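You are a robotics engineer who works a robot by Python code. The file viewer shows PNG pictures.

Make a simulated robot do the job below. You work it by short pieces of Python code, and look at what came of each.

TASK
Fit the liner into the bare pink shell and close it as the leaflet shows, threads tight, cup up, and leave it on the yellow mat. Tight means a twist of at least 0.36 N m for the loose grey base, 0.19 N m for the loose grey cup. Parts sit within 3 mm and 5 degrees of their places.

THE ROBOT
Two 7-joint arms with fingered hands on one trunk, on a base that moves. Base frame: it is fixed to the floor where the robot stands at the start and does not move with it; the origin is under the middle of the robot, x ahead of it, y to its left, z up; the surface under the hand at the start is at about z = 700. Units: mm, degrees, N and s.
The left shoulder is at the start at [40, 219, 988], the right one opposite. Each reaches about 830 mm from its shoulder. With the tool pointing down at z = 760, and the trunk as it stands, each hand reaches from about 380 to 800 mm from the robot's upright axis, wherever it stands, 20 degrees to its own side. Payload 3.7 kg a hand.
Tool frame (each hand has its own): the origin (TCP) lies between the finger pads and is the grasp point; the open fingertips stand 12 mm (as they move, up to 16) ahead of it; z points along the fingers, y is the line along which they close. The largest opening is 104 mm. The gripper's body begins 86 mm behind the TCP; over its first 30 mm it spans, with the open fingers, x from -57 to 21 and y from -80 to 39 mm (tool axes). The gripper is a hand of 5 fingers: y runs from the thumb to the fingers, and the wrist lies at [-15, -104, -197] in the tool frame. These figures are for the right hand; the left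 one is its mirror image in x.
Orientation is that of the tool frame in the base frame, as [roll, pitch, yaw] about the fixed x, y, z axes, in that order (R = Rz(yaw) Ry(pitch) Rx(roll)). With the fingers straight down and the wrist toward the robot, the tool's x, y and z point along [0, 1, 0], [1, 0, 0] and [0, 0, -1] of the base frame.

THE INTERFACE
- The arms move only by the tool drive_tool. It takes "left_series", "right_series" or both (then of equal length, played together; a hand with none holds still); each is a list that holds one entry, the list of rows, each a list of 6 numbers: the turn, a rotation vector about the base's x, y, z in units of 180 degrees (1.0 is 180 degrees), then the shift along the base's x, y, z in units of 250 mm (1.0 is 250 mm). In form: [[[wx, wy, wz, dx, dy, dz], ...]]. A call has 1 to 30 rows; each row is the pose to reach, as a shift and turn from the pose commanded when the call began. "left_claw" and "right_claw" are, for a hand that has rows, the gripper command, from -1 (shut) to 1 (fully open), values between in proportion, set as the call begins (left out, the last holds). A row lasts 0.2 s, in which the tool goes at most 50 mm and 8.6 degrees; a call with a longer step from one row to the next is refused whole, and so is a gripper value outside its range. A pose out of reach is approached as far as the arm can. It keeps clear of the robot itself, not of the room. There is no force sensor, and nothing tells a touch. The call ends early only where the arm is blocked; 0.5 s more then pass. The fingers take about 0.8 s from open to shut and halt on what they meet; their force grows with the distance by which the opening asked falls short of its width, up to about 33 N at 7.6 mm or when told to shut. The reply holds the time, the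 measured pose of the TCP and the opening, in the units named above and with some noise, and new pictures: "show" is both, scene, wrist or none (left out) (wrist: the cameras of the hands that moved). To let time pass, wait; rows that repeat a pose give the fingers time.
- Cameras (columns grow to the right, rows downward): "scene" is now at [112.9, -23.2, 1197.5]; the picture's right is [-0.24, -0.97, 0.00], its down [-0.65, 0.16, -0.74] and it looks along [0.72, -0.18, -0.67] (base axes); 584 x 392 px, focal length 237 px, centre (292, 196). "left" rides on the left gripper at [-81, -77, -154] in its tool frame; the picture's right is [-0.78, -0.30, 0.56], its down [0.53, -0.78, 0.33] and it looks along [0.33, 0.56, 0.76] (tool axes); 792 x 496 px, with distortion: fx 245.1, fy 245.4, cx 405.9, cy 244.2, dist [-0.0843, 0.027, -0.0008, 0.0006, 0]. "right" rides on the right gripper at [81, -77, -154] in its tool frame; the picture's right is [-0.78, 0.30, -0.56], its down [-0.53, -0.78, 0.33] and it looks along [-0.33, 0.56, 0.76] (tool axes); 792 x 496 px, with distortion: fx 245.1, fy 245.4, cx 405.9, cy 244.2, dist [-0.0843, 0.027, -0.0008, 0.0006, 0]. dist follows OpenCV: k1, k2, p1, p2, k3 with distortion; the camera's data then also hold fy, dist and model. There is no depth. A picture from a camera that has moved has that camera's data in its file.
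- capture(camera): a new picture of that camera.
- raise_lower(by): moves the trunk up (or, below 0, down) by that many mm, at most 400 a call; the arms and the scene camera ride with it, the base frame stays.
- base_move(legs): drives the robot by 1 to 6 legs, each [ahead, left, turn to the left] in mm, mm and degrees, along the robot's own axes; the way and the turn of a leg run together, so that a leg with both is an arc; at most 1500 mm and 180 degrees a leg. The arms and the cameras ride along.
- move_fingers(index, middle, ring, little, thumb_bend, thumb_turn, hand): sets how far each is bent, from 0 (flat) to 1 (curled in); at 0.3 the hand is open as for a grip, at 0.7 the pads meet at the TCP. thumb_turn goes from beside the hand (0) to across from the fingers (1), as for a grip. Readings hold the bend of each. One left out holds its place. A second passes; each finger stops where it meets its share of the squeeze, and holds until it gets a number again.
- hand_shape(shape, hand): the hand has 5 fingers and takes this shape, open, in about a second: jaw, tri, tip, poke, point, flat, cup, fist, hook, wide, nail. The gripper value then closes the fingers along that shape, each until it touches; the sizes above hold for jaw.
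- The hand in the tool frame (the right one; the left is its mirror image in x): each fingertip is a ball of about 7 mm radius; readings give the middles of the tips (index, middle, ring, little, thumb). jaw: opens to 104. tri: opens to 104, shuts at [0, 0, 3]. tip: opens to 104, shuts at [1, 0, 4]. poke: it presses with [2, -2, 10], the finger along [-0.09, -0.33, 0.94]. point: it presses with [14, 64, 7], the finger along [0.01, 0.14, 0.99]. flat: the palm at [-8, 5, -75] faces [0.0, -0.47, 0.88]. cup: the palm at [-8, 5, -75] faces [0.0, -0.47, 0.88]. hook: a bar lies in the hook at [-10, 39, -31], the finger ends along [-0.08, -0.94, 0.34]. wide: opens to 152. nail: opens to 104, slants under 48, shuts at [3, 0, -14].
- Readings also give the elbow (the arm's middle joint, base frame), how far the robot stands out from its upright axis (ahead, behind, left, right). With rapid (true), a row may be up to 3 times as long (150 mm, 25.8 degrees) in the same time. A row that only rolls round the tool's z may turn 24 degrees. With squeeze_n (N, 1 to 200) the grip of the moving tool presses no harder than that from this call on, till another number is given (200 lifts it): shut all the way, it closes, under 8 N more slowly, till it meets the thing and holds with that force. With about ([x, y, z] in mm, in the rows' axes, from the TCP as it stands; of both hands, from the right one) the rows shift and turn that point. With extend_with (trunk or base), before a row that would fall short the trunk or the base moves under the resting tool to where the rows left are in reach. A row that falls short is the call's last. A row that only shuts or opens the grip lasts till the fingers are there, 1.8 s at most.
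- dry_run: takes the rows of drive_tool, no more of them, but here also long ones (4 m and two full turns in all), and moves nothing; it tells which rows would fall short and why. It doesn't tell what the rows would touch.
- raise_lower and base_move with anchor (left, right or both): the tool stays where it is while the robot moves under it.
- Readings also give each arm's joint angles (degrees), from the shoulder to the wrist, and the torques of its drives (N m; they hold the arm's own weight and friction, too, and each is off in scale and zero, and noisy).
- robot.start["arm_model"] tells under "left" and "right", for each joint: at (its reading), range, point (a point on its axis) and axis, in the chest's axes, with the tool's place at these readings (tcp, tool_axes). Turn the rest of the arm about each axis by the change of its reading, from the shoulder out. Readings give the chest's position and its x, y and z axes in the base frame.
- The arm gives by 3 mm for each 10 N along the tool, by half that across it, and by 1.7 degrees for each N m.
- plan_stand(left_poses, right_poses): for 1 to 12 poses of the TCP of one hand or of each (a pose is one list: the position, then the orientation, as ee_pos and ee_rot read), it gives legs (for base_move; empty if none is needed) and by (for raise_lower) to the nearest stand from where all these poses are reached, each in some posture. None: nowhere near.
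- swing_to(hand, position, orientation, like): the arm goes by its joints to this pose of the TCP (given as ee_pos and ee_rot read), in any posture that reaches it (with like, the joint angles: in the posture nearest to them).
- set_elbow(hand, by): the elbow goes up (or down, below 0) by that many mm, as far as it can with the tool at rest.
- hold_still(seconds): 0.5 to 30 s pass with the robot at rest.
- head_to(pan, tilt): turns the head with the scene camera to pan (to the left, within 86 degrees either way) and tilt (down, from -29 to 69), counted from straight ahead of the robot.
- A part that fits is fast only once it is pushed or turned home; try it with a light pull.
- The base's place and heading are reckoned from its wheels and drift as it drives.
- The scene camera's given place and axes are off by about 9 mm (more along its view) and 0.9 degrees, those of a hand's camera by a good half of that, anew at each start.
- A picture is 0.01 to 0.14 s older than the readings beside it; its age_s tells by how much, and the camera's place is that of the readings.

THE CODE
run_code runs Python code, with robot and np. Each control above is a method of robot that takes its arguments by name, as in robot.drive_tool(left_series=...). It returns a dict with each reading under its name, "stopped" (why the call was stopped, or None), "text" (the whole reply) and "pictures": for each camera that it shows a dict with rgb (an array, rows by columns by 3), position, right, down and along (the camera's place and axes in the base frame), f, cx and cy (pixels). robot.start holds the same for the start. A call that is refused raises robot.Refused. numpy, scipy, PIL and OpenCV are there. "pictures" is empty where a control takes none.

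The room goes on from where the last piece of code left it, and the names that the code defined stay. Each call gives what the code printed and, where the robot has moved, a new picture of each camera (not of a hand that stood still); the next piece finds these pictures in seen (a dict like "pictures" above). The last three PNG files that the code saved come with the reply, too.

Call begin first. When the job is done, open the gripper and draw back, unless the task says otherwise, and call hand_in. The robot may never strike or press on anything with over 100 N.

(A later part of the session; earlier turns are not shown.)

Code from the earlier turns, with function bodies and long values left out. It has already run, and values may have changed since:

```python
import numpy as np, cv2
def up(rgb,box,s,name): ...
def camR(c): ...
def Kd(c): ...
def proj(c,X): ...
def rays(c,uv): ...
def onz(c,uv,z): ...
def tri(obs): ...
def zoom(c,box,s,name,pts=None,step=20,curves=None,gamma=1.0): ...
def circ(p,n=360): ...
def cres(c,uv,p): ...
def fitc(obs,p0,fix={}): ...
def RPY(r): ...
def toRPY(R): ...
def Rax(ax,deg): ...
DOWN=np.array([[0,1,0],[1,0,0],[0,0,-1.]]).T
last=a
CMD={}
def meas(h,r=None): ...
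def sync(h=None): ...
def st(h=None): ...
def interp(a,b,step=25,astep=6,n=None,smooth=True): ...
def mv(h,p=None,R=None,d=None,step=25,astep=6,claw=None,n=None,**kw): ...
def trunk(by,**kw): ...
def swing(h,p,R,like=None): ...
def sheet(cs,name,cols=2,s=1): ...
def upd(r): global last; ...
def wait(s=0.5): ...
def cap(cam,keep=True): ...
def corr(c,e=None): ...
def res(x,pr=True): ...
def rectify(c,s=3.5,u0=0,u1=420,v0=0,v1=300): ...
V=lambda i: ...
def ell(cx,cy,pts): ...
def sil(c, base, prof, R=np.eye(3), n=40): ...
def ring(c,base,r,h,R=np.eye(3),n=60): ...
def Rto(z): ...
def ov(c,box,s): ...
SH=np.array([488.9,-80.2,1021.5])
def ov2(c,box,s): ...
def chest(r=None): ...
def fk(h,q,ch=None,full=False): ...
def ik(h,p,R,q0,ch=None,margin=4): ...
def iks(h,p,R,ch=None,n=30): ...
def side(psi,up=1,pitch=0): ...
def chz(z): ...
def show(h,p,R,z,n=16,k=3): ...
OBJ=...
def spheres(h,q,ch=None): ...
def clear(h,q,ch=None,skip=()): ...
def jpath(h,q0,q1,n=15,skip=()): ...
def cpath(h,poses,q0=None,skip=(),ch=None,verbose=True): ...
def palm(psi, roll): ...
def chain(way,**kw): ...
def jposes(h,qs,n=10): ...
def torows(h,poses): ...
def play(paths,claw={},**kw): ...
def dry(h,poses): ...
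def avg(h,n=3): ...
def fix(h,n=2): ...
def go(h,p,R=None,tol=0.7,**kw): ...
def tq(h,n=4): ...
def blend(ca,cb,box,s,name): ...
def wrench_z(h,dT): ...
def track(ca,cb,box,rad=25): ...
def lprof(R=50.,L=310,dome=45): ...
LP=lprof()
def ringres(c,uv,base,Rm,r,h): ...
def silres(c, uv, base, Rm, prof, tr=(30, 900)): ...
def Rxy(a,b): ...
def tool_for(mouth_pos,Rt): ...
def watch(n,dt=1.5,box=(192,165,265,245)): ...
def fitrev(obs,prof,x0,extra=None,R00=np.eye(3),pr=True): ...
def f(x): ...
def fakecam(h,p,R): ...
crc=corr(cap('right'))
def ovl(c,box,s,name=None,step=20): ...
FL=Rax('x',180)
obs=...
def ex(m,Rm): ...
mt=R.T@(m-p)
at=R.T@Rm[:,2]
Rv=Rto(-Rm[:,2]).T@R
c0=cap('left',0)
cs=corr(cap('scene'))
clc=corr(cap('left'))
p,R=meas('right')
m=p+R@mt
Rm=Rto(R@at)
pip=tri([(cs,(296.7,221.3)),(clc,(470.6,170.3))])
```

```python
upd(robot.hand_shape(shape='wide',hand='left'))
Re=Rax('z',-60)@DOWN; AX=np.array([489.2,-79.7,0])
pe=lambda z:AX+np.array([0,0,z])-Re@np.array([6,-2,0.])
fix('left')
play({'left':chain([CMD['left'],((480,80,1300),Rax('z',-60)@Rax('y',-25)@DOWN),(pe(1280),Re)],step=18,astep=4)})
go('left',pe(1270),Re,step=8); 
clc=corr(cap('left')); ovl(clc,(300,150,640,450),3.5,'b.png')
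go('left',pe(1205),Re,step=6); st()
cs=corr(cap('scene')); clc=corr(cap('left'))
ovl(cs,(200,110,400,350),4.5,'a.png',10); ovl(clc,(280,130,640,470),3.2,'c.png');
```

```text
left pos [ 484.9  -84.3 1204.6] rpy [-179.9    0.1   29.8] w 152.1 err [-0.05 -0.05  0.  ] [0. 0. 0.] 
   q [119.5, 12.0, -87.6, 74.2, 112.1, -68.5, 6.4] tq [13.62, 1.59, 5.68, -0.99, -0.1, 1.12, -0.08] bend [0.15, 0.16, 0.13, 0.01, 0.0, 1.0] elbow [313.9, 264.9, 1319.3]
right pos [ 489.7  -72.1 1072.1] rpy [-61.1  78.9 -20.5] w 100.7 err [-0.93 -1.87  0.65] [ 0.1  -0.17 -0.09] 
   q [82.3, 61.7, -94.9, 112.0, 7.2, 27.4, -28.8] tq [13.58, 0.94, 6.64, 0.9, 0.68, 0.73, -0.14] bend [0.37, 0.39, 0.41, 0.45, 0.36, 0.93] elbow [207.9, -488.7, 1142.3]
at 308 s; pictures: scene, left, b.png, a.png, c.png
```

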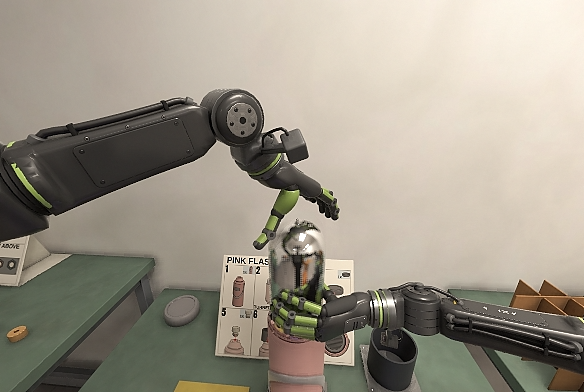

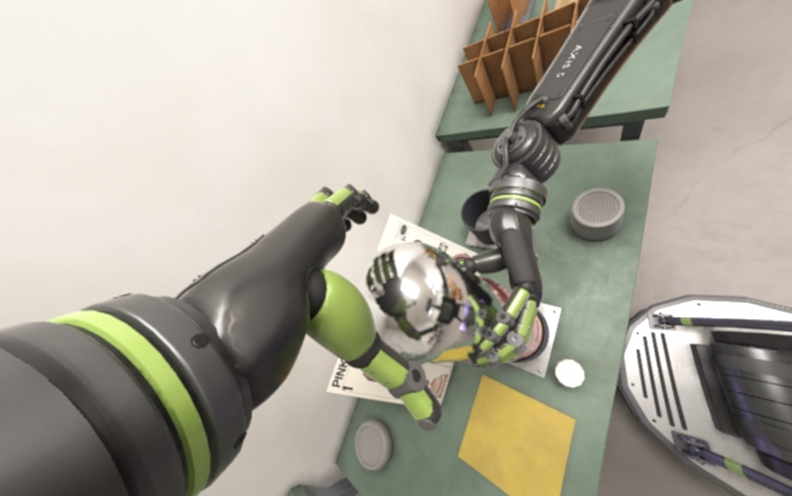

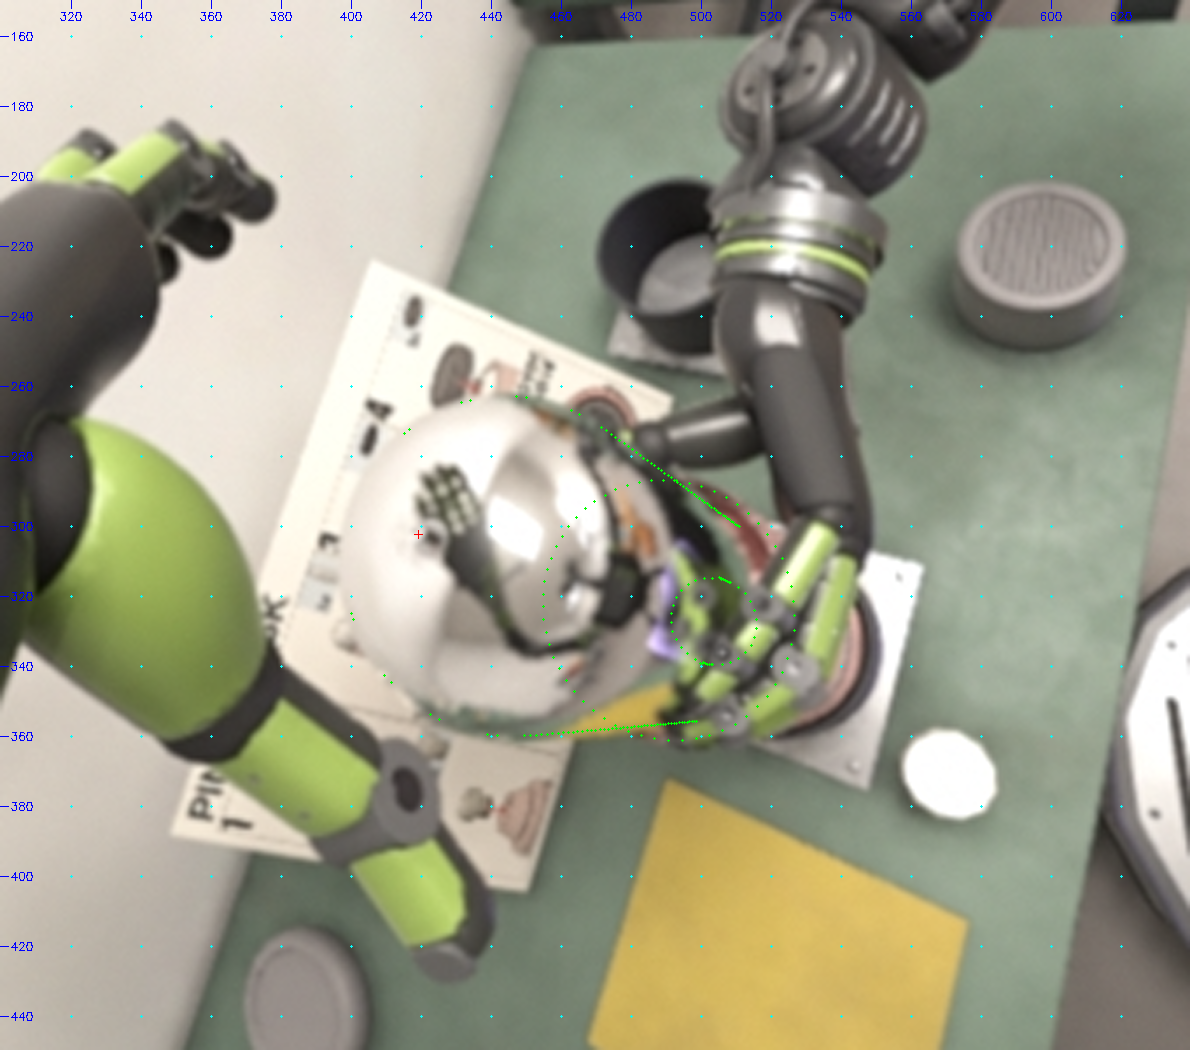

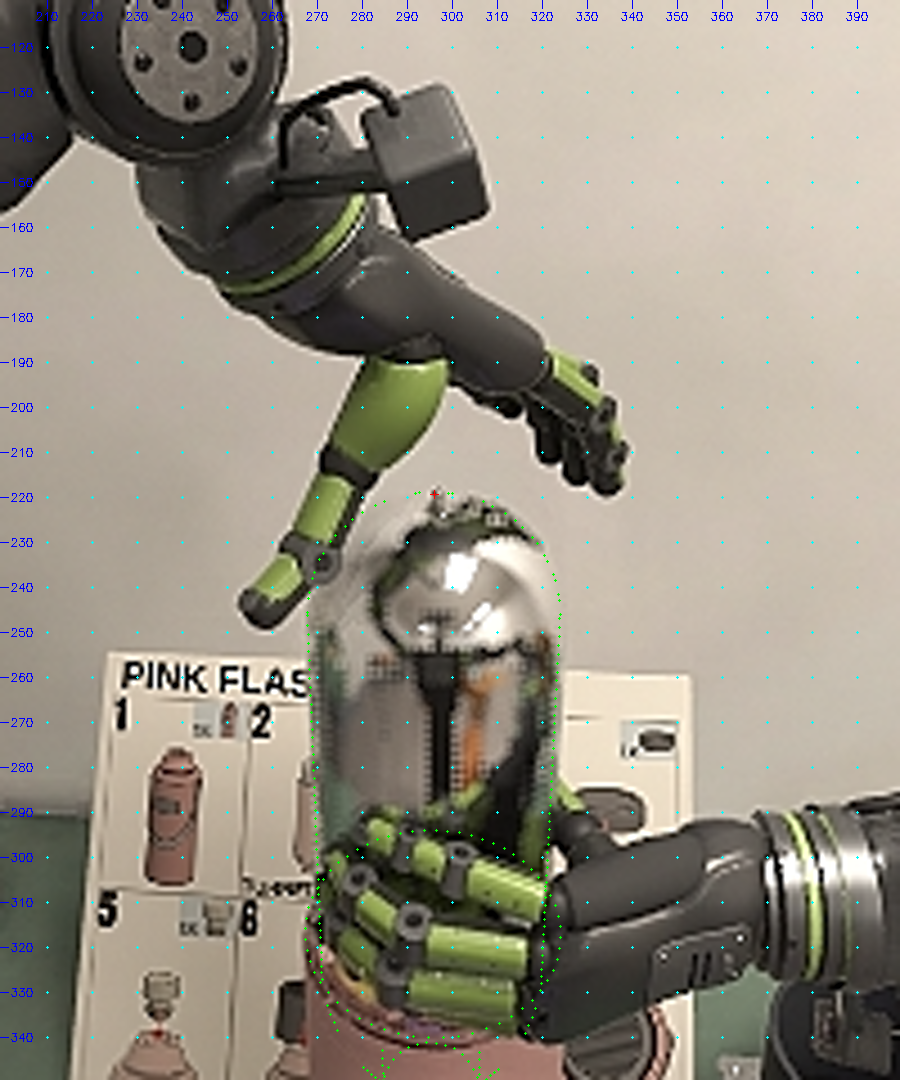

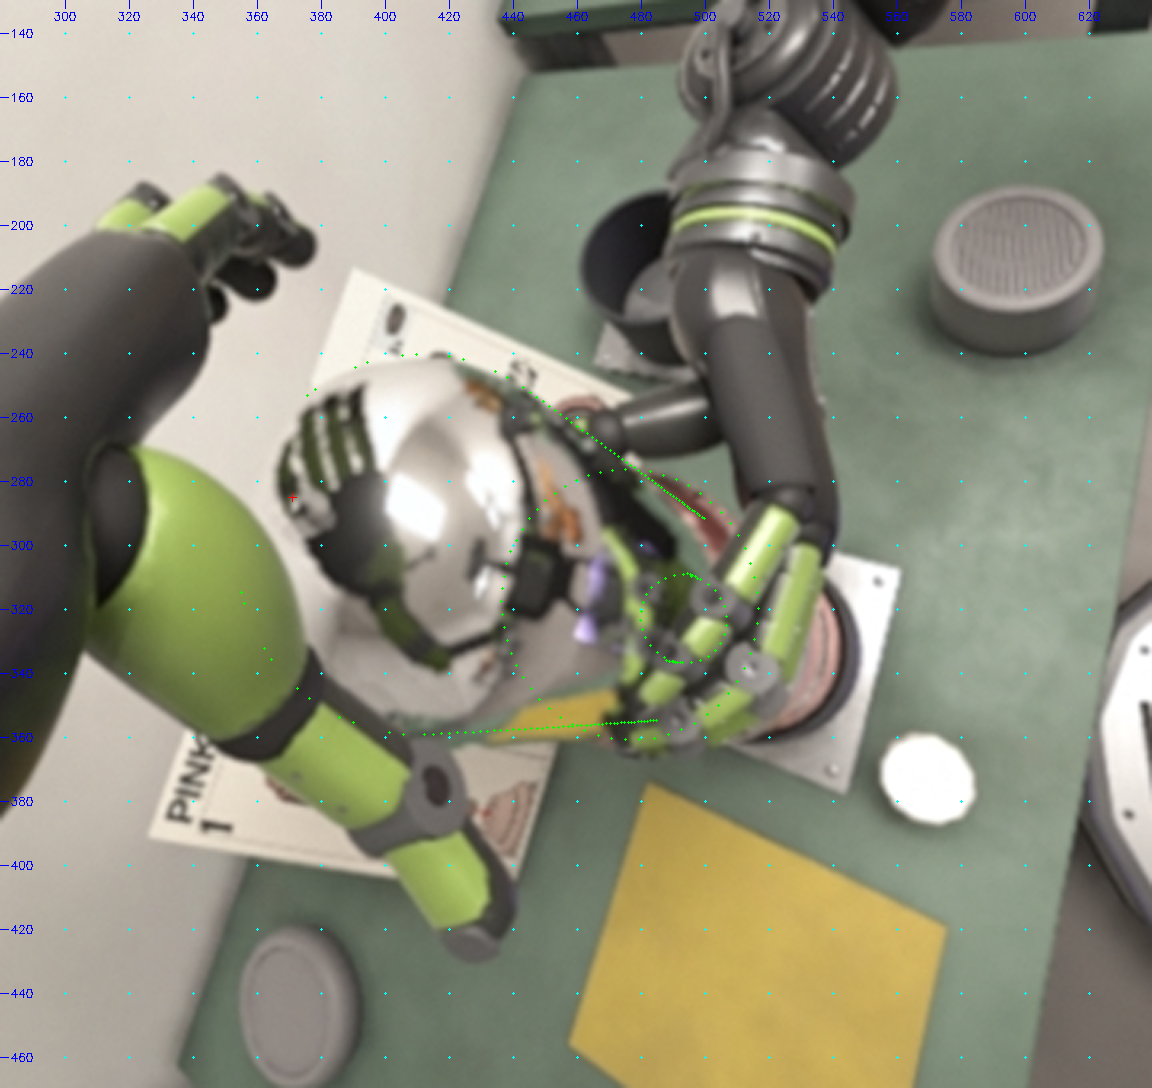

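```python
def jac6(h):
    P_,R_,pts,axs=fk(h,last[h+'_joint angles'],None,True); return np.r_[np.cross(axs,P_-pts).T/1000,axs.T]
def tq2(n=3):
    T=[]
    for i in range(n): wait(0.5); T.append([last['left_joint torques'],last['right_joint torques']])
    return np.mean(T,0)
def force(h,dT):
    # force the hand exerts (N, base axes), assuming it acts at the TCP
    J=jac6(h)[:3].T; w=np.array([.3,.3,.4,.4,2,2,2])
    return np.linalg.lstsq(J*w[:,None],dT*w,rcond=None)[0]
T0=tq2()
AX=np.array([488.7,-79,0])
for z in (1196,1190,1186,1183):
    mv('left',pe(z),Re,n=3); T=tq2(2); print(z,meas('left')[0],force('left',T[0]-T0[0]),force('right',T[1]-T0[1]))
cs=corr(cap('scene')); clc=corr(cap('left'))
zoom(cs,(230,170,370,310),7,'a.png',step=0); zoom(clc,(280,160,520,440),4,'b.png',step=0);
```

```text
1196 [ 484.   -84.3 1196.7] [-0.01 -0.22 -0.42] [-0.33 -1.16  0.29]
1190 [ 485.6  -83.7 1190.5] [0.01 0.18 0.52] [-0.34 -0.68 -0.2 ]
1186 [ 485.1  -83.5 1185.3] [-0.   -0.1  -0.39] [-0.6  -1.63  0.43]
1183 [ 485.2  -84.  1182.8] [ 0.06 -0.02 -0.24] [-0.38 -0.97  0.09]
at 317 s; pictures: scene, left, a.png, b.png
```

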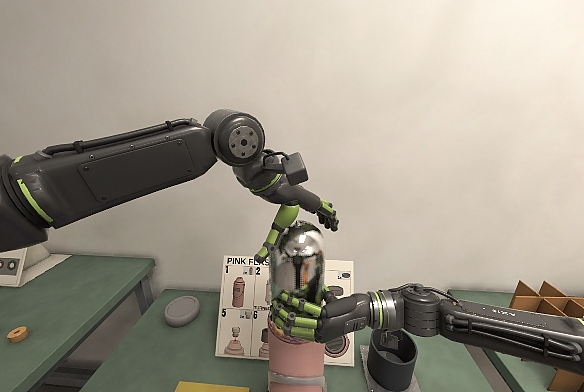

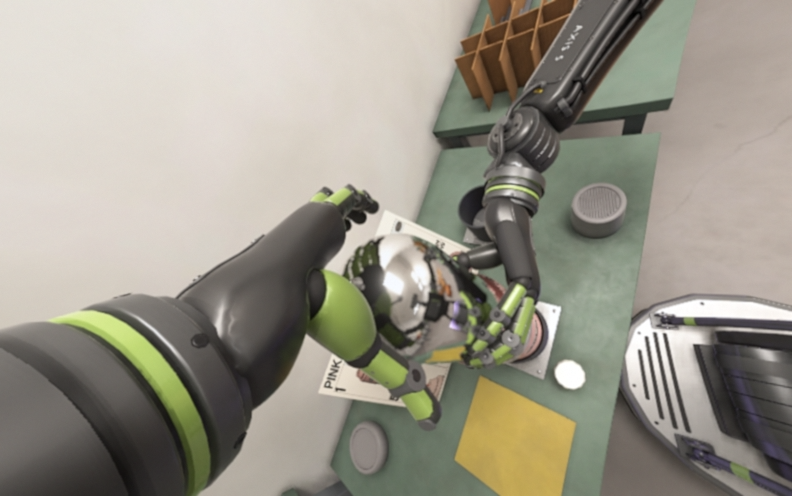

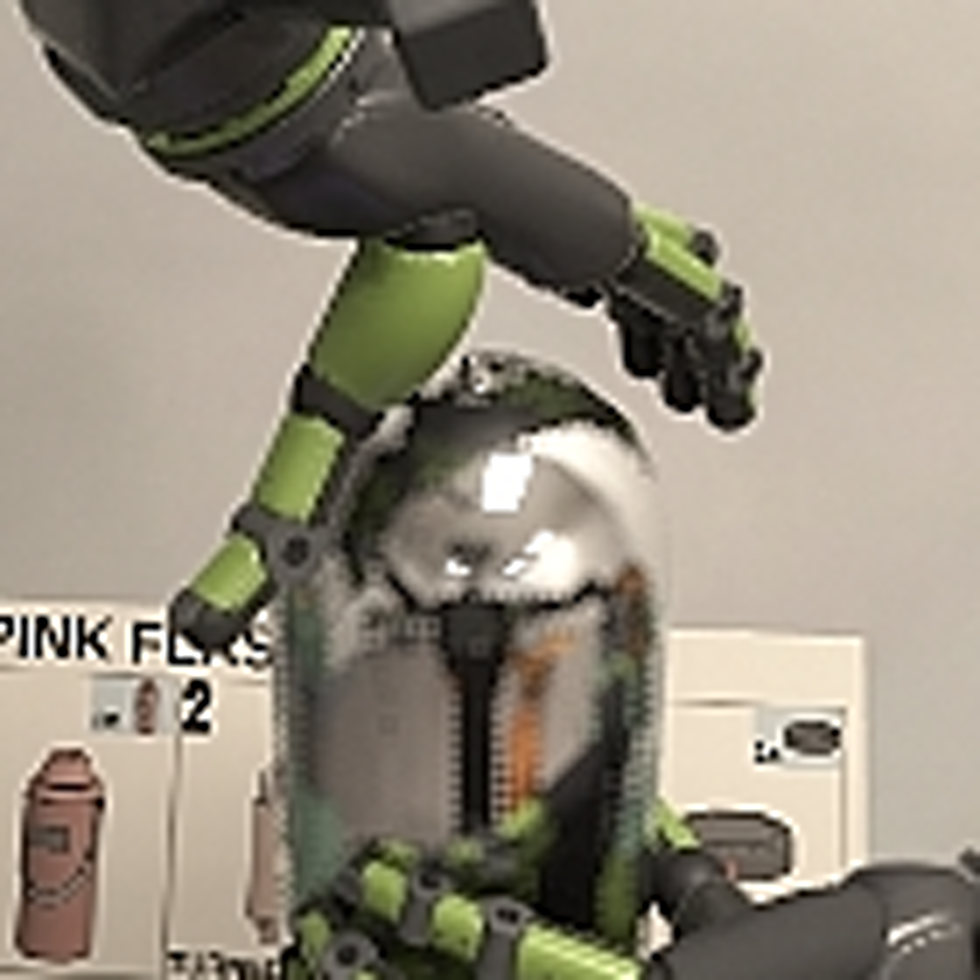

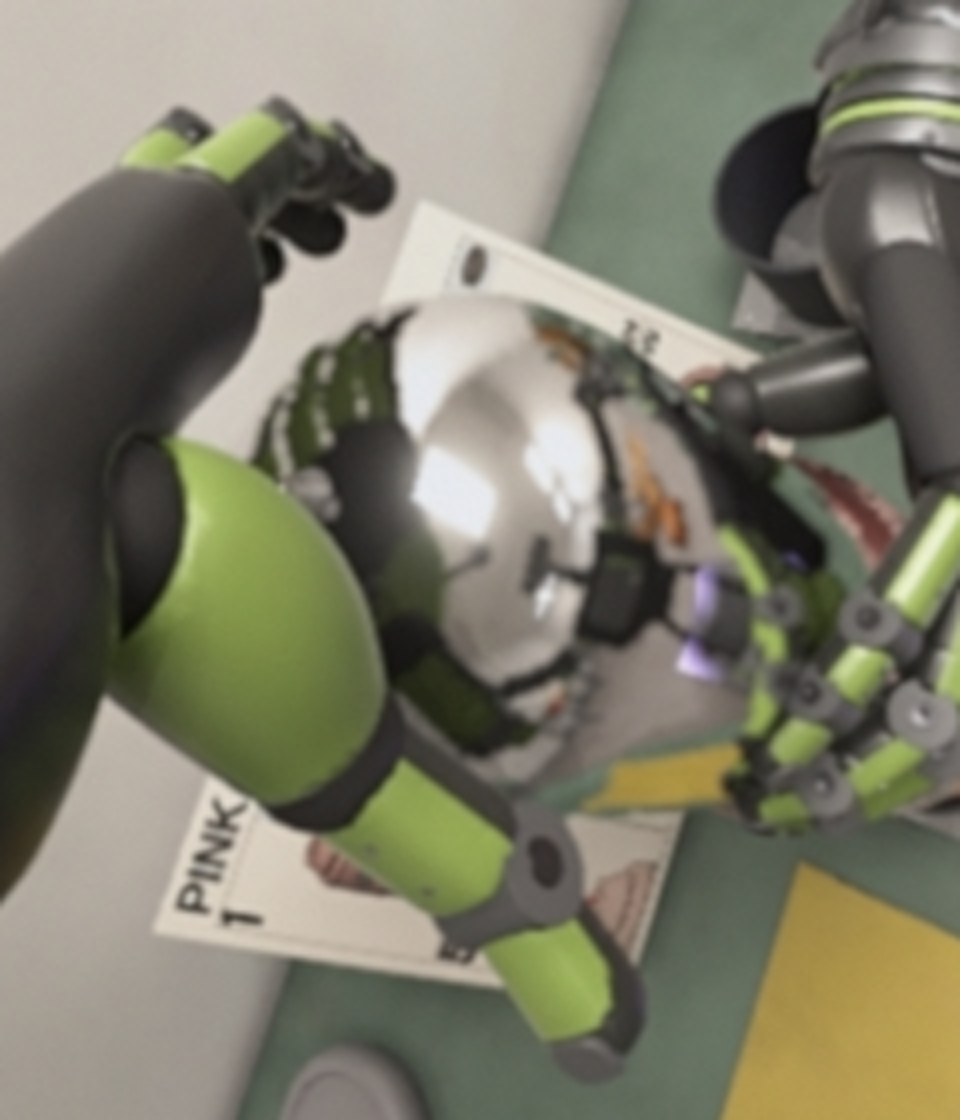

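```python
mv('left',pe(1179),Re,n=3); T=tq2(2); print(force('left',T[0]-T0[0]),force('right',T[1]-T0[1]))
mv('left',claw=0.7,n=3); T=tq2(2); print(force('left',T[0]-T0[0]),force('right',T[1]-T0[1]),last['left_fingertips'])
upd(robot.move_fingers(hand='left',index=0.6,middle=0.6,ring=0.6,thumb_bend=0.6)); T=tq2(3); print('closed',force('left',T[0]-T0[0]),force('right',T[1]-T0[1]),last['left_fingertips'],last['left_bend'],last['left_width']); st()
cs=corr(cap('scene')); clc=corr(cap('left'))
zoom(cs,(230,170,370,310),7,'a.png',step=0); zoom(clc,(280,160,520,440),4,'b.png',step=0);
```

```text
[-0.26  0.1   0.19] [-0.29 -1.05  0.18]
[-0.06 -0.09 -0.01] [-0.39 -1.09 -0.02] [[-5.5, 70.5, -4.8], [10.3, 71.8, -2.5], [27.9, 72.0, -7.3], [43.1, 68.9, -27.3], [-0.9, -71.5, -5.4]]
closed [-1.39 -0.78 -3.38] [2.11 0.04 2.59] [[-8.4, 51.0, 2.9], [10.9, 51.7, 4.0], [29.7, 44.9, 1.3], [44.6, 68.8, -27.9], [11.1, -57.2, 1.2]] [0.37, 0.35, 0.41, 0.13, 0.34, 1.0] 94.4
left pos [ 484.4  -83.9 1179.7] rpy [179.8  -0.1  29.7] w 94.4 err [-0.1  -0.17  0.7 ] [-0.12 -0.19 -0.3 ] 
   q [117.8, 13.4, -89.8, 78.5, 110.3, -64.6, 8.1] tq [12.34, 0.85, 5.19, -0.15, 0.22, 0.75, 0.23] bend [0.37, 0.35, 0.41, 0.13, 0.34, 1.0] elbow [319.6, 273.7, 1313.9]
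right pos [ 488.4  -71.3 1072.2] rpy [-59.6  78.8 -18.7] w 100.7 err [-2.23 -1.07  0.75] [ 0.34 -0.36  0.24] 
   q [81.5, 61.6, -94.6, 111.7, 7.3, 28.0, -29.7] tq [14.91, 1.57, 8.55, 1.17, 0.9, 0.4, -0.13] bend [0.37, 0.39, 0.41, 0.45, 0.36, 0.93] elbow [204.8, -488.6, 1139.7]
at 325 s; pictures: scene, left, a.png, b.png
```

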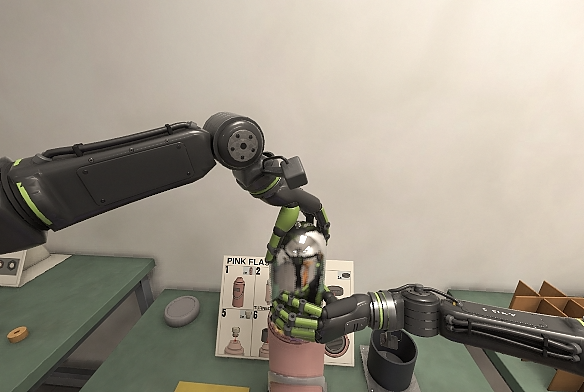

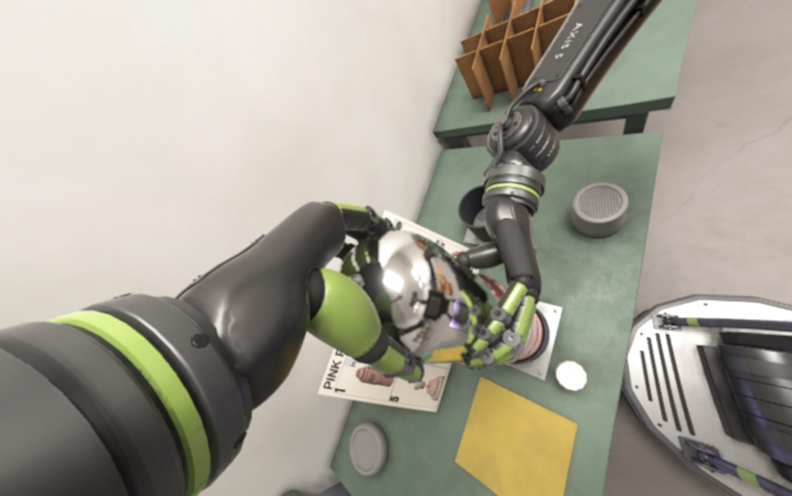

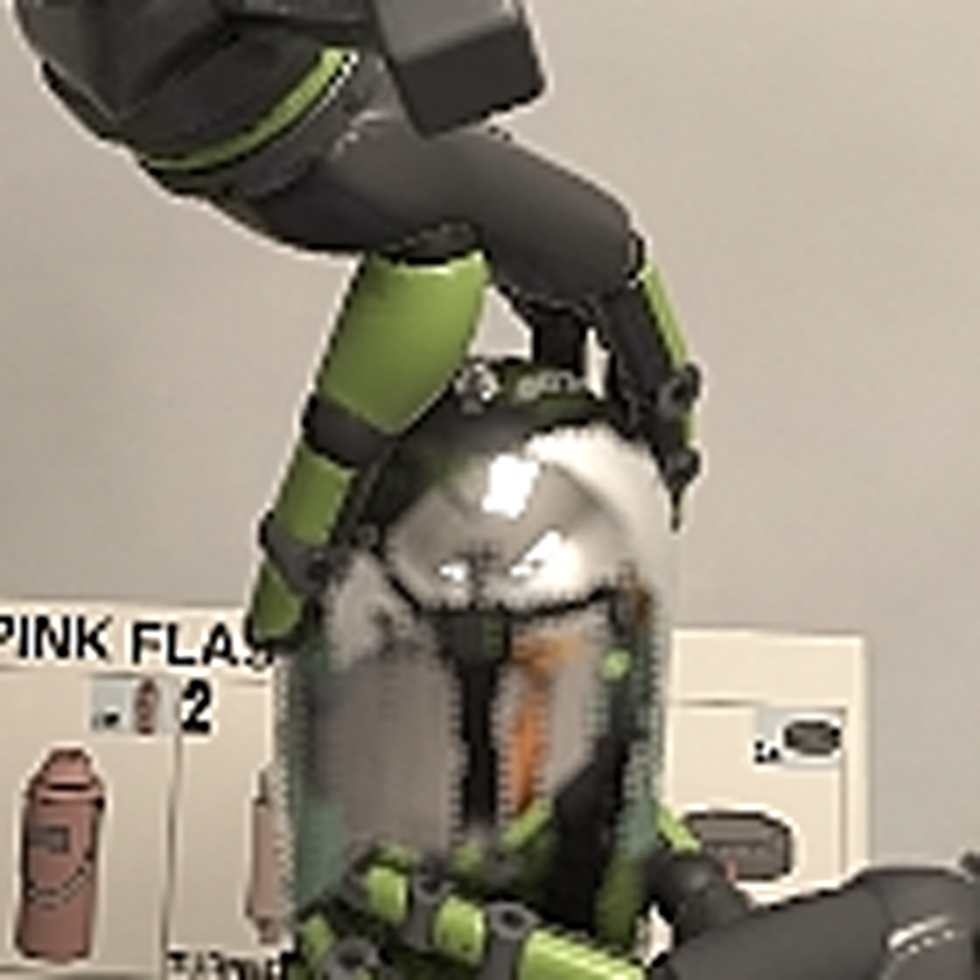

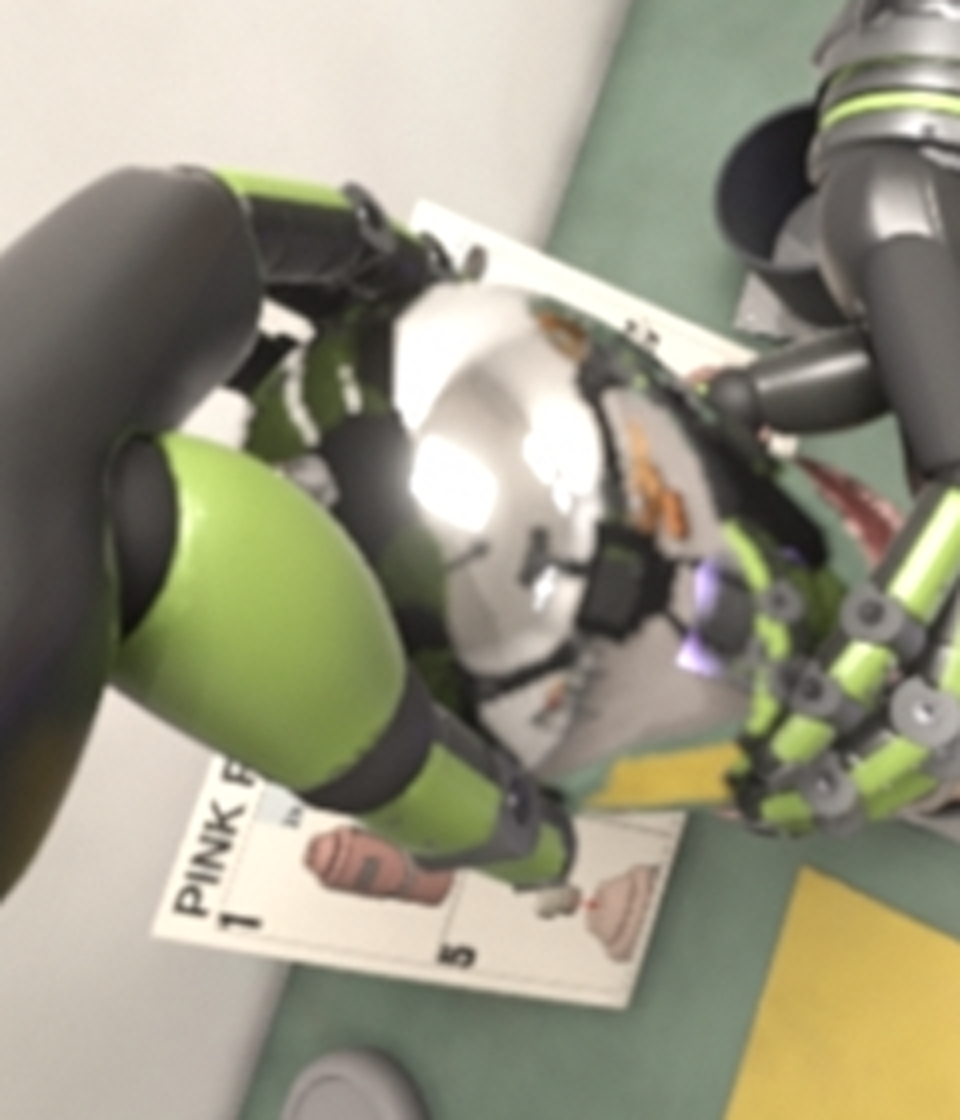

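```python
cA=cap('left',0); p0=CMD['left'][0].copy()
for dz in (2,4,6,7.5):
    mv('left',p0+[0,0,dz],n=2); T=tq2(2); c=cap('left',0); F=force('left',T[0]-T0[0])
    print(dz,meas('left')[0],meas('right')[0],F,force('right',T[1]-T0[1]),track(cA,c,(385,245,440,330)),last['left_fingertips'])
    if F[2]>10: break
wait(3); T=tq2(2); c=cap('left',0); print(force('left',T[0]-T0[0]),track(cA,c,(385,245,440,330)))
```

```text
2 [ 485.7  -85.6 1180.6] [ 488.8  -73.8 1072. ] [-1.29 -1.    0.05] [ 2.07 -0.12 -0.69] [0.19 0.07 1.  ] [[-8.4, 51.0, 2.9], [10.9, 51.7, 4.0], [29.7, 44.9, 1.3], [44.6, 68.8, -27.9], [11.1, -57.2, 1.2]]
4 [ 484.   -83.8 1182.5] [ 488.9  -73.5 1072.7] [-1.62  0.49  4.75] [ 2.89 -0.7  -4.49] [ 0.51 -0.1   0.99] [[-8.4, 51.0, 2.9], [10.9, 51.7, 4.0], [29.7, 44.9, 1.3], [44.6, 68.8, -27.9], [11.1, -57.2, 1.2]]
6 [ 483.6  -82.7 1182.9] [ 489.6  -72.2 1073.1] [-1.41  0.26  6.5 ] [ 3.44 -0.23 -5.95] [ 0.66 -0.1   1.  ] [[-8.4, 51.0, 2.9], [11.0, 52.4, 4.4], [29.7, 44.9, 1.3], [44.6, 68.8, -27.9], [11.1, -57.2, 1.2]]
7.5 [ 484.7  -83.7 1184.6] [ 489.4  -71.6 1074.3] [-0.59  0.08  8.36] [ 2.76  0.1  -7.97] [ 0.89 -0.09  1.  ] [[-8.4, 51.0, 2.9], [11.2, 52.2, 4.0], [29.7, 44.9, 1.3], [44.6, 68.8, -27.9], [11.1, -57.2, 1.2]]
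[-0.55  0.24  8.41] [ 0.89 -0.09  1.  ]
at 335 s; pictures: scene, left
```

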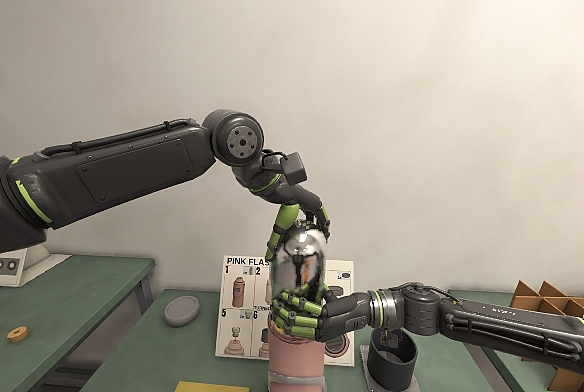

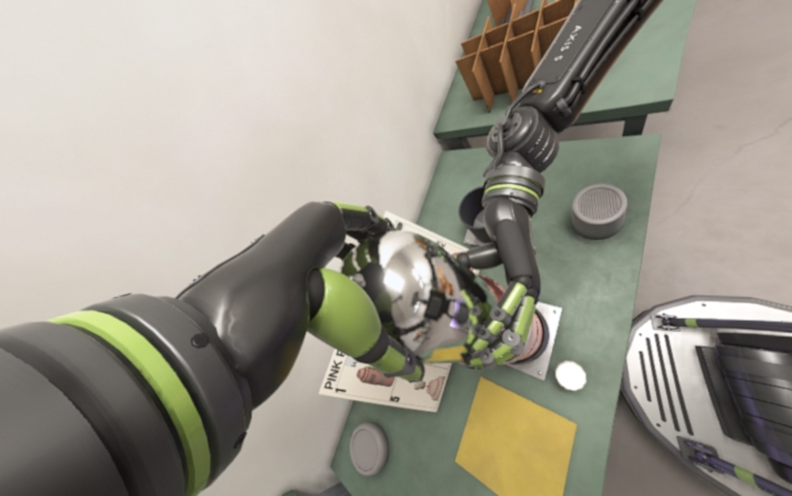

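```python
mv('left',p0+[0,0,4],n=2); wait(0.5)
mv('right',claw=0.7,n=4); mv('right',claw=1,n=3); T=tq2(2); c=cap('left',0)
print(force('left',T[0]-T0[0]),force('right',T[1]-T0[1]),track(cA,c,(385,245,440,330)),last['left_fingertips'],last['right_fingertips']); st()
wait(2); c=cap('left',0); print(track(cA,c,(385,245,440,330)))
```

```text
[-0.18 -0.89  3.91] [ 0.51  1.37 -3.62] [ 1.54 -0.31  0.99] [[-8.4, 51.0, 2.9], [11.2, 52.2, 4.0], [29.7, 44.9, 1.3], [44.6, 68.8, -27.9], [9.0, -56.6, 0.9]] [[6.6, 83.4, -14.4], [-10.7, 83.1, -13.1], [-27.4, 84.2, -16.8], [-45.9, 76.3, -36.6], [0.5, -84.1, -15.7]]
left pos [ 483.5  -83.3 1183. ] rpy [179.9   0.   30.1] w 94.3 err [-1.    0.43  0.  ] [-0.09 -0.05  0.1 ] 
   q [118.0, 13.5, -89.5, 78.5, 110.2, -65.1, 8.5] tq [15.49, 1.67, 8.08, -1.88, -0.01, 1.67, -0.03] bend [0.36, 0.35, 0.41, 0.13, 0.34, 1.0] elbow [317.5, 277.2, 1313.5]
right pos [ 489.6  -70.4 1072.3] rpy [-61.2  78.8 -20.5] w 151.5 err [-1.03 -0.17  0.85] [ 0.04 -0.25  0.01] 
   q [81.8, 61.5, -94.8, 112.0, 7.2, 27.3, -29.3] tq [11.68, 0.51, 5.51, 0.99, 0.51, 0.48, 0.13] bend [0.14, 0.16, 0.13, 0.0, 0.0, 1.0] elbow [207.8, -486.8, 1138.1]
[ 1.55 -0.3   0.99]
at 343 s; pictures: scene, right
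```

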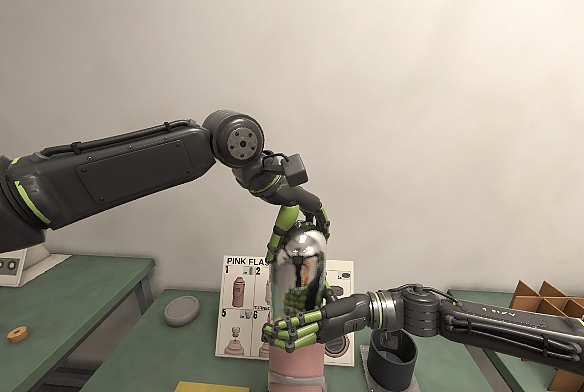

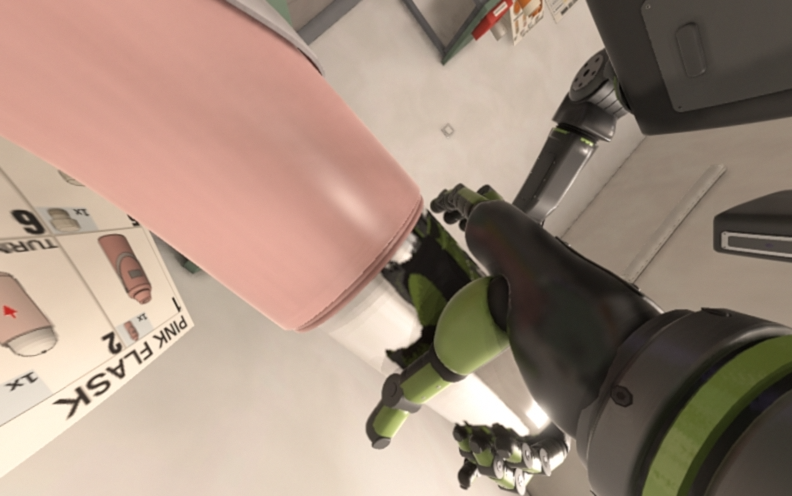

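```python
p,R=CMD['right']; d=R[:,2].copy(); d[2]=0; d/=np.linalg.norm(d)
mv('right',p-d*85+[0,0,3],step=8)
fix('left'); pL,RL_=CMD['left']; Tb=tq('left',2)
for z in (1140,1090,1055,1042):
    mv('left',[pL[0]+0.7,pL[1]-0.7,z],step=6); T=tq('left',2); c=cap('left',0); print(z,meas('left')[0],force('left',T-Tb),track(cA,c,(385,245,440,330)))
r=upd(robot.head_to(pan=-10,tilt=40))
cs=corr(cap('scene')); crc=corr(cap('right')); clc=corr(cap('left'))
zoom(cs,(230,130,370,290),6,'a.png',step=0,curves=[ring(cs,SH,57,0)]); zoom(crc,(180,130,480,420),3.5,'b.png',step=0); zoom(clc,(280,160,560,440),3.5,'c.png',step=0,curves=[ring(clc,SH,57,0)]);
```

```text
1140 [ 487.   -83.3 1141.5] [0.25 0.13 0.9 ] [-0.53 -1.09  0.96]
1090 [ 485.3  -83.9 1091.8] [-0.22 -0.08  1.4 ] [-2.67 -2.34  0.89]
1055 [ 485.   -84.4 1055.3] [-0.27 -0.06  1.33] [-4.41 -3.05  0.84]
1042 [ 485.7  -83.2 1042.7] [-0.34  0.27  1.51] [-4.62 -3.59  0.79]
at 361 s; pictures: scene, right, left, a.png, b.png, c.png
```

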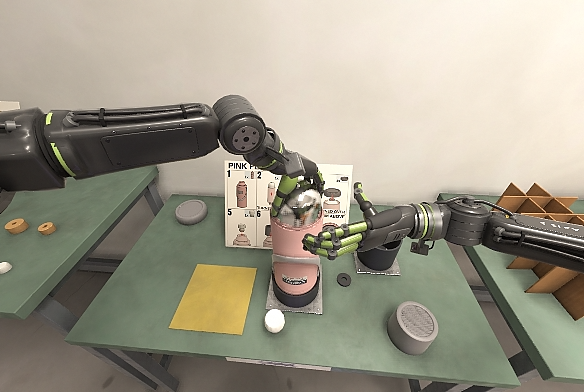

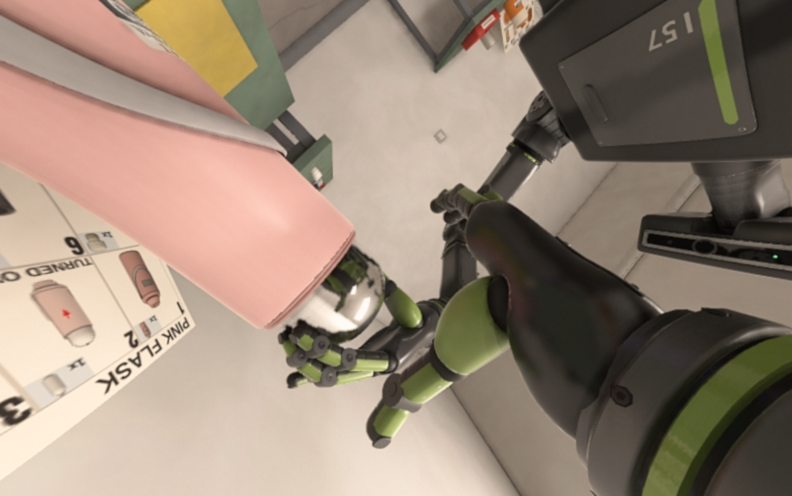

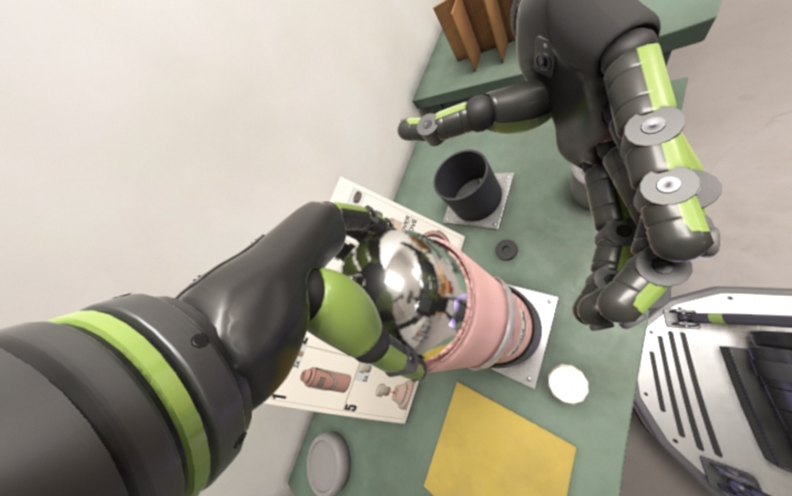

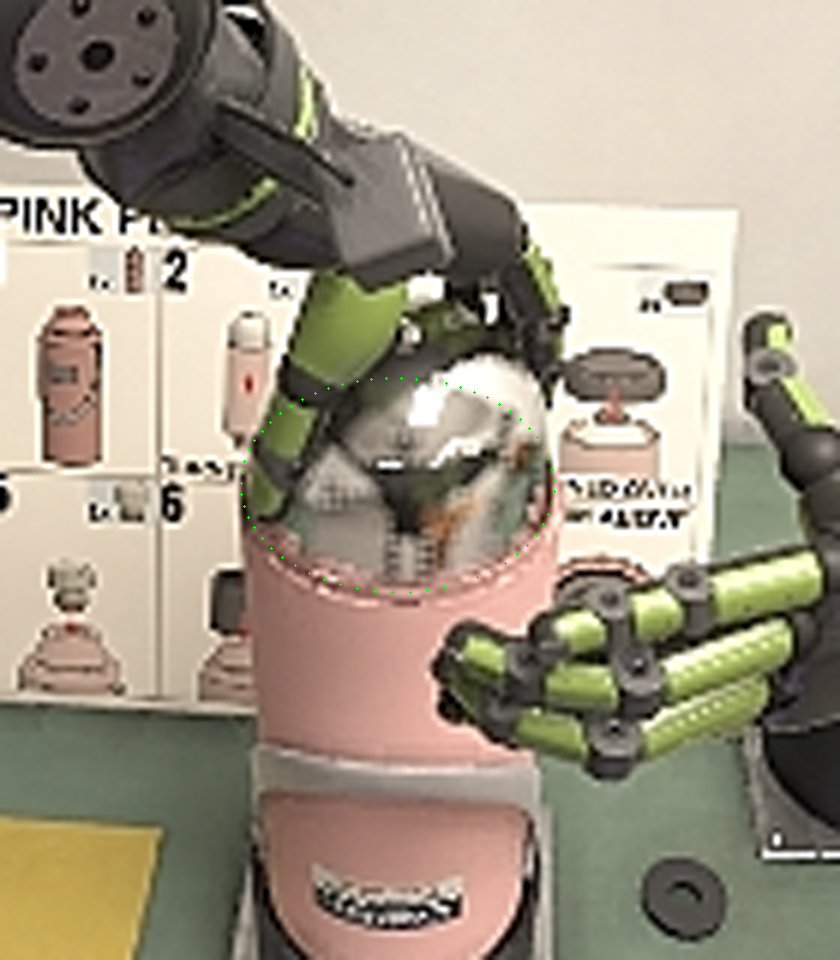

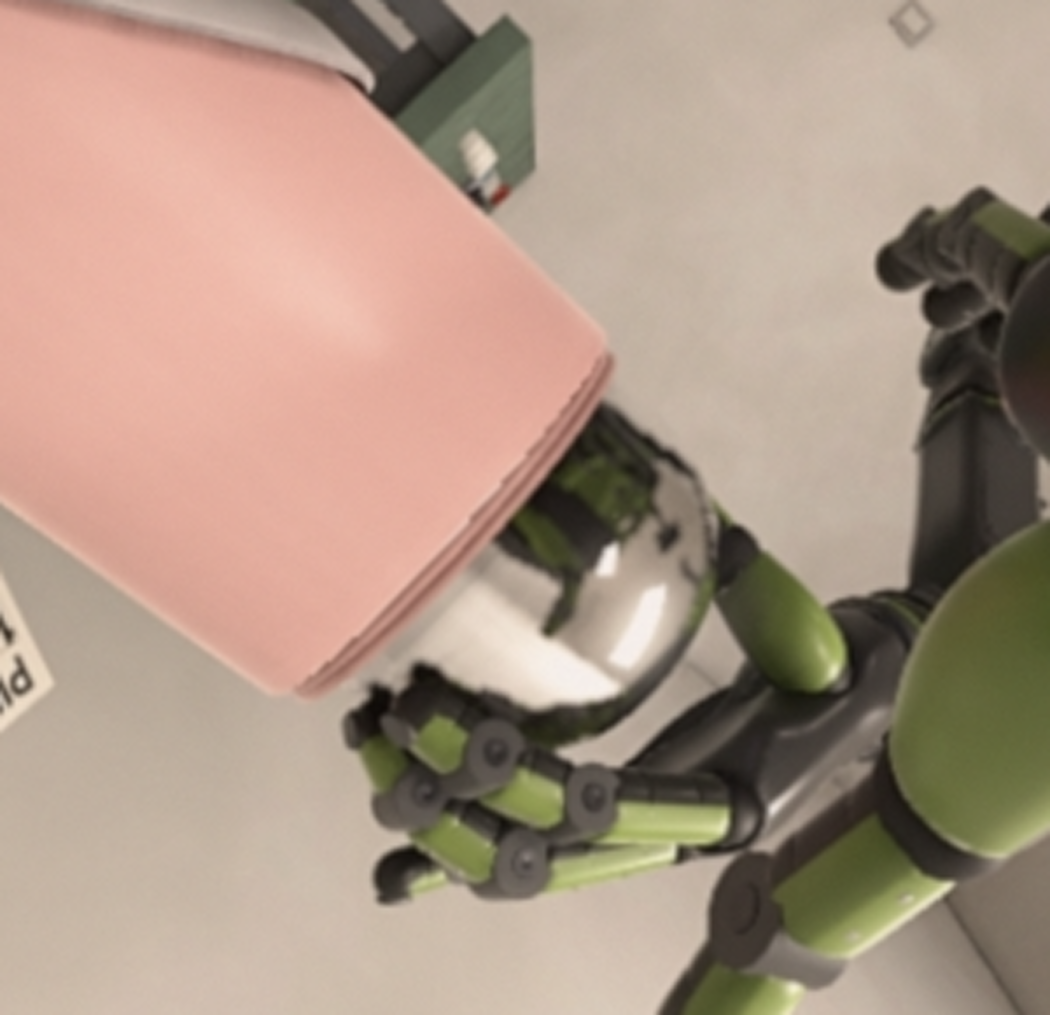

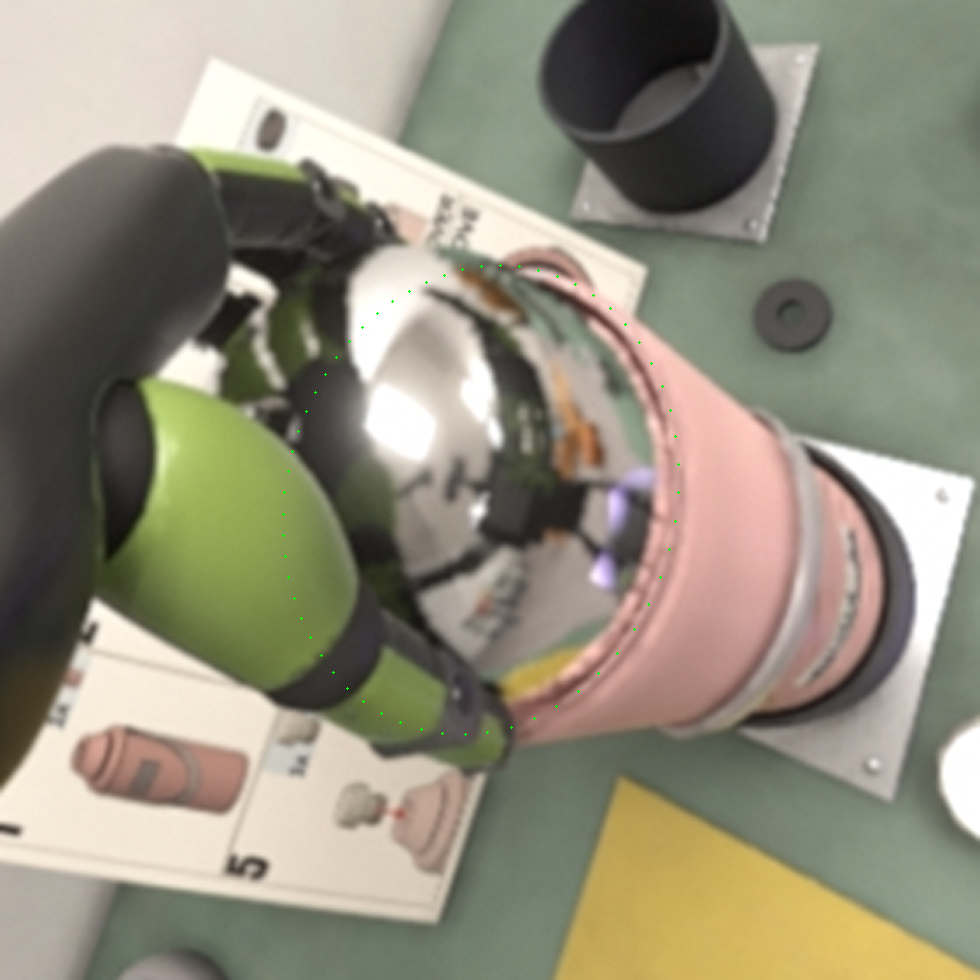

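```python
OBJ.pop('liner'); 
SC=np.array([490.3,-80.6,0])
def shellgrip(psi,z,off=(0,-3,2)):
    R=side(psi,-1); return SC+[0,0,z]-R@np.array(off,float),R
def rigid(pose,Rr,c0,c1): return (np.array(c1,float)+Rr@(pose[0]-np.array(c0,float)),Rr@pose[1])
for psi in (22,32):
    g=shellgrip(psi,912); pre=(g[0]-g[1][:,2]*80,g[1])
    print('psi',psi); qg=cpath('right',chain([CMD['right'],(pre[0]+[0,0,100],pre[1]),pre,g]),skip=('shell',))
    c0=SC+[0,0,912]; axs_=g[1][:,2]
    seq=[(0,c0),(0,c0+[0,0,70]),(25,c0+[10,-20,85]),(50,c0+[25,-60,75]),(70,c0+[30,-80,60])]
    for h,p_,q_ in(('right',g,qg),('left',CMD['left'],None)):
        cpath(h,chain([rigid(p_,Rax(axs_,-a_),c0,c_) for a_,c_ in seq]),q_,skip=('shell',))
    Rr=Rax(axs_,-70); print('neck',seq[-1][1]+Rr@[0,0,-206],'top',seq[-1][1]+Rr@[0,0,110])
```

```text
psi 22
right end q [ 43.  56. -78. 110.  46.  17. -81.] margin (9, 4) ikerr 0.001 {'table': (99, 'cam'), 'shell': (56, 'wrist'), 'cup': (46, 'cam')}
right end q [  80.   65.  -98.  125.   36.  -33. -104.] margin (19, 4) ikerr 0.0 {'shell': (56, 'wrist'), 'cup': (96, 'cam')}
left end q [ 38.  36. -58. 108.  20.  11.  40.] margin (28, 4) ikerr 0.0 {'shell': (92, 'wrist')}
neck [ 592.82 -340.08  901.54] top [ 481.58  -64.76 1009.62]
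psi 32
right end q [ 56.  56. -92. 103.  28.  29. -58.] margin (18, 4) ikerr 0.0 {'table': (99, 'cam'), 'shell': (56, 'wrist'), 'cup': (26, 'cam')}
right end q [ 116.   57. -142.  120.   15.   -9.  -76.] margin (5, 3) ikerr 0.001 {'shell': (56, 'wrist'), 'cup': (92, 'cam')}
left end q [ 27.  31. -49. 114. -15.   3.  56.] margin (22, 4) ikerr 0.0 {'shell': (93, 'wrist')}
neck [ 622.88 -324.76  901.54] top [ 465.52  -72.94 1009.62]
at 361 s; pictures: none, as the robot has not moved
```

```python
g=shellgrip(22,915); pre=(g[0]-g[1][:,2]*70,g[1])
fix('right')
path=chain([CMD['right'],(pre[0]+[0,0,90],pre[1]),(pre[0]+[0,0,10],pre[1])],step=10,astep=3)
cpath('right',path); print(dry('right',[(pre[0]+[0,0,90],pre[1]),pre,g]))
c0=cap('left',0)
play({'right':path}); go('right',g[0]-g[1][:,2]*25,g[1],step=6); T0r=tq('right',2)
for d in (12,6,3,0):
    mv('right',g[0]-g[1][:,2]*d,g[1],n=3); T=tq('right',2); c=cap('left',0); print(d,meas('right')[0],force('right',T-T0r),track(c0,c,(445,232,480,280)))
st('right')
clc=corr(cap('left')); crc=corr(cap('right')); cs=corr(cap('scene'))
zoom(clc,(380,160,640,440),4,'c.png',step=0,curves=[ring(clc,SH,57,0)]); zoom(cs,(230,160,400,330),6,'a.png',step=0);
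```

```text
right end q [ 30.  66. -70. 122.  47.  17. -87.] margin (11, 4) ikerr 0.001 {'shell': (35, 'thumb'), 'cup': (57, 'cam')}
every row is in reach
12 [478.1 -82.9 915.2] [1.56 0.3  0.07] [-1.65 -1.4   0.77]
6 [481.7 -82.3 914.7] [1.9  0.41 0.02] [-1.35 -0.51  0.81]
3 [484.4 -80.2 915.1] [ 1.72  0.93 -0.13] [-1.19 -0.58  0.83]
0 [486.9 -78.8 914. ] [ 1.58  0.83 -0.05] [-0.77 -0.05  0.81]
right pos [486.9 -78.8 914. ] rpy [-174.4   89.9 -152.4] w 151.5 err [-0.42 -0.23 -1.  ] [-0.05  0.09  0.  ] 
   q [40.8, 55.7, -75.6, 110.3, 43.5, 15.7, -79.2] tq [10.58, 6.06, 4.04, 3.77, 0.2, 1.35, 0.06] bend [0.14, 0.16, 0.13, 0.0, 0.0, 1.0] elbow [170.5, -471.0, 1019.7]
at 380 s; pictures: scene, right, c.png, a.png
```

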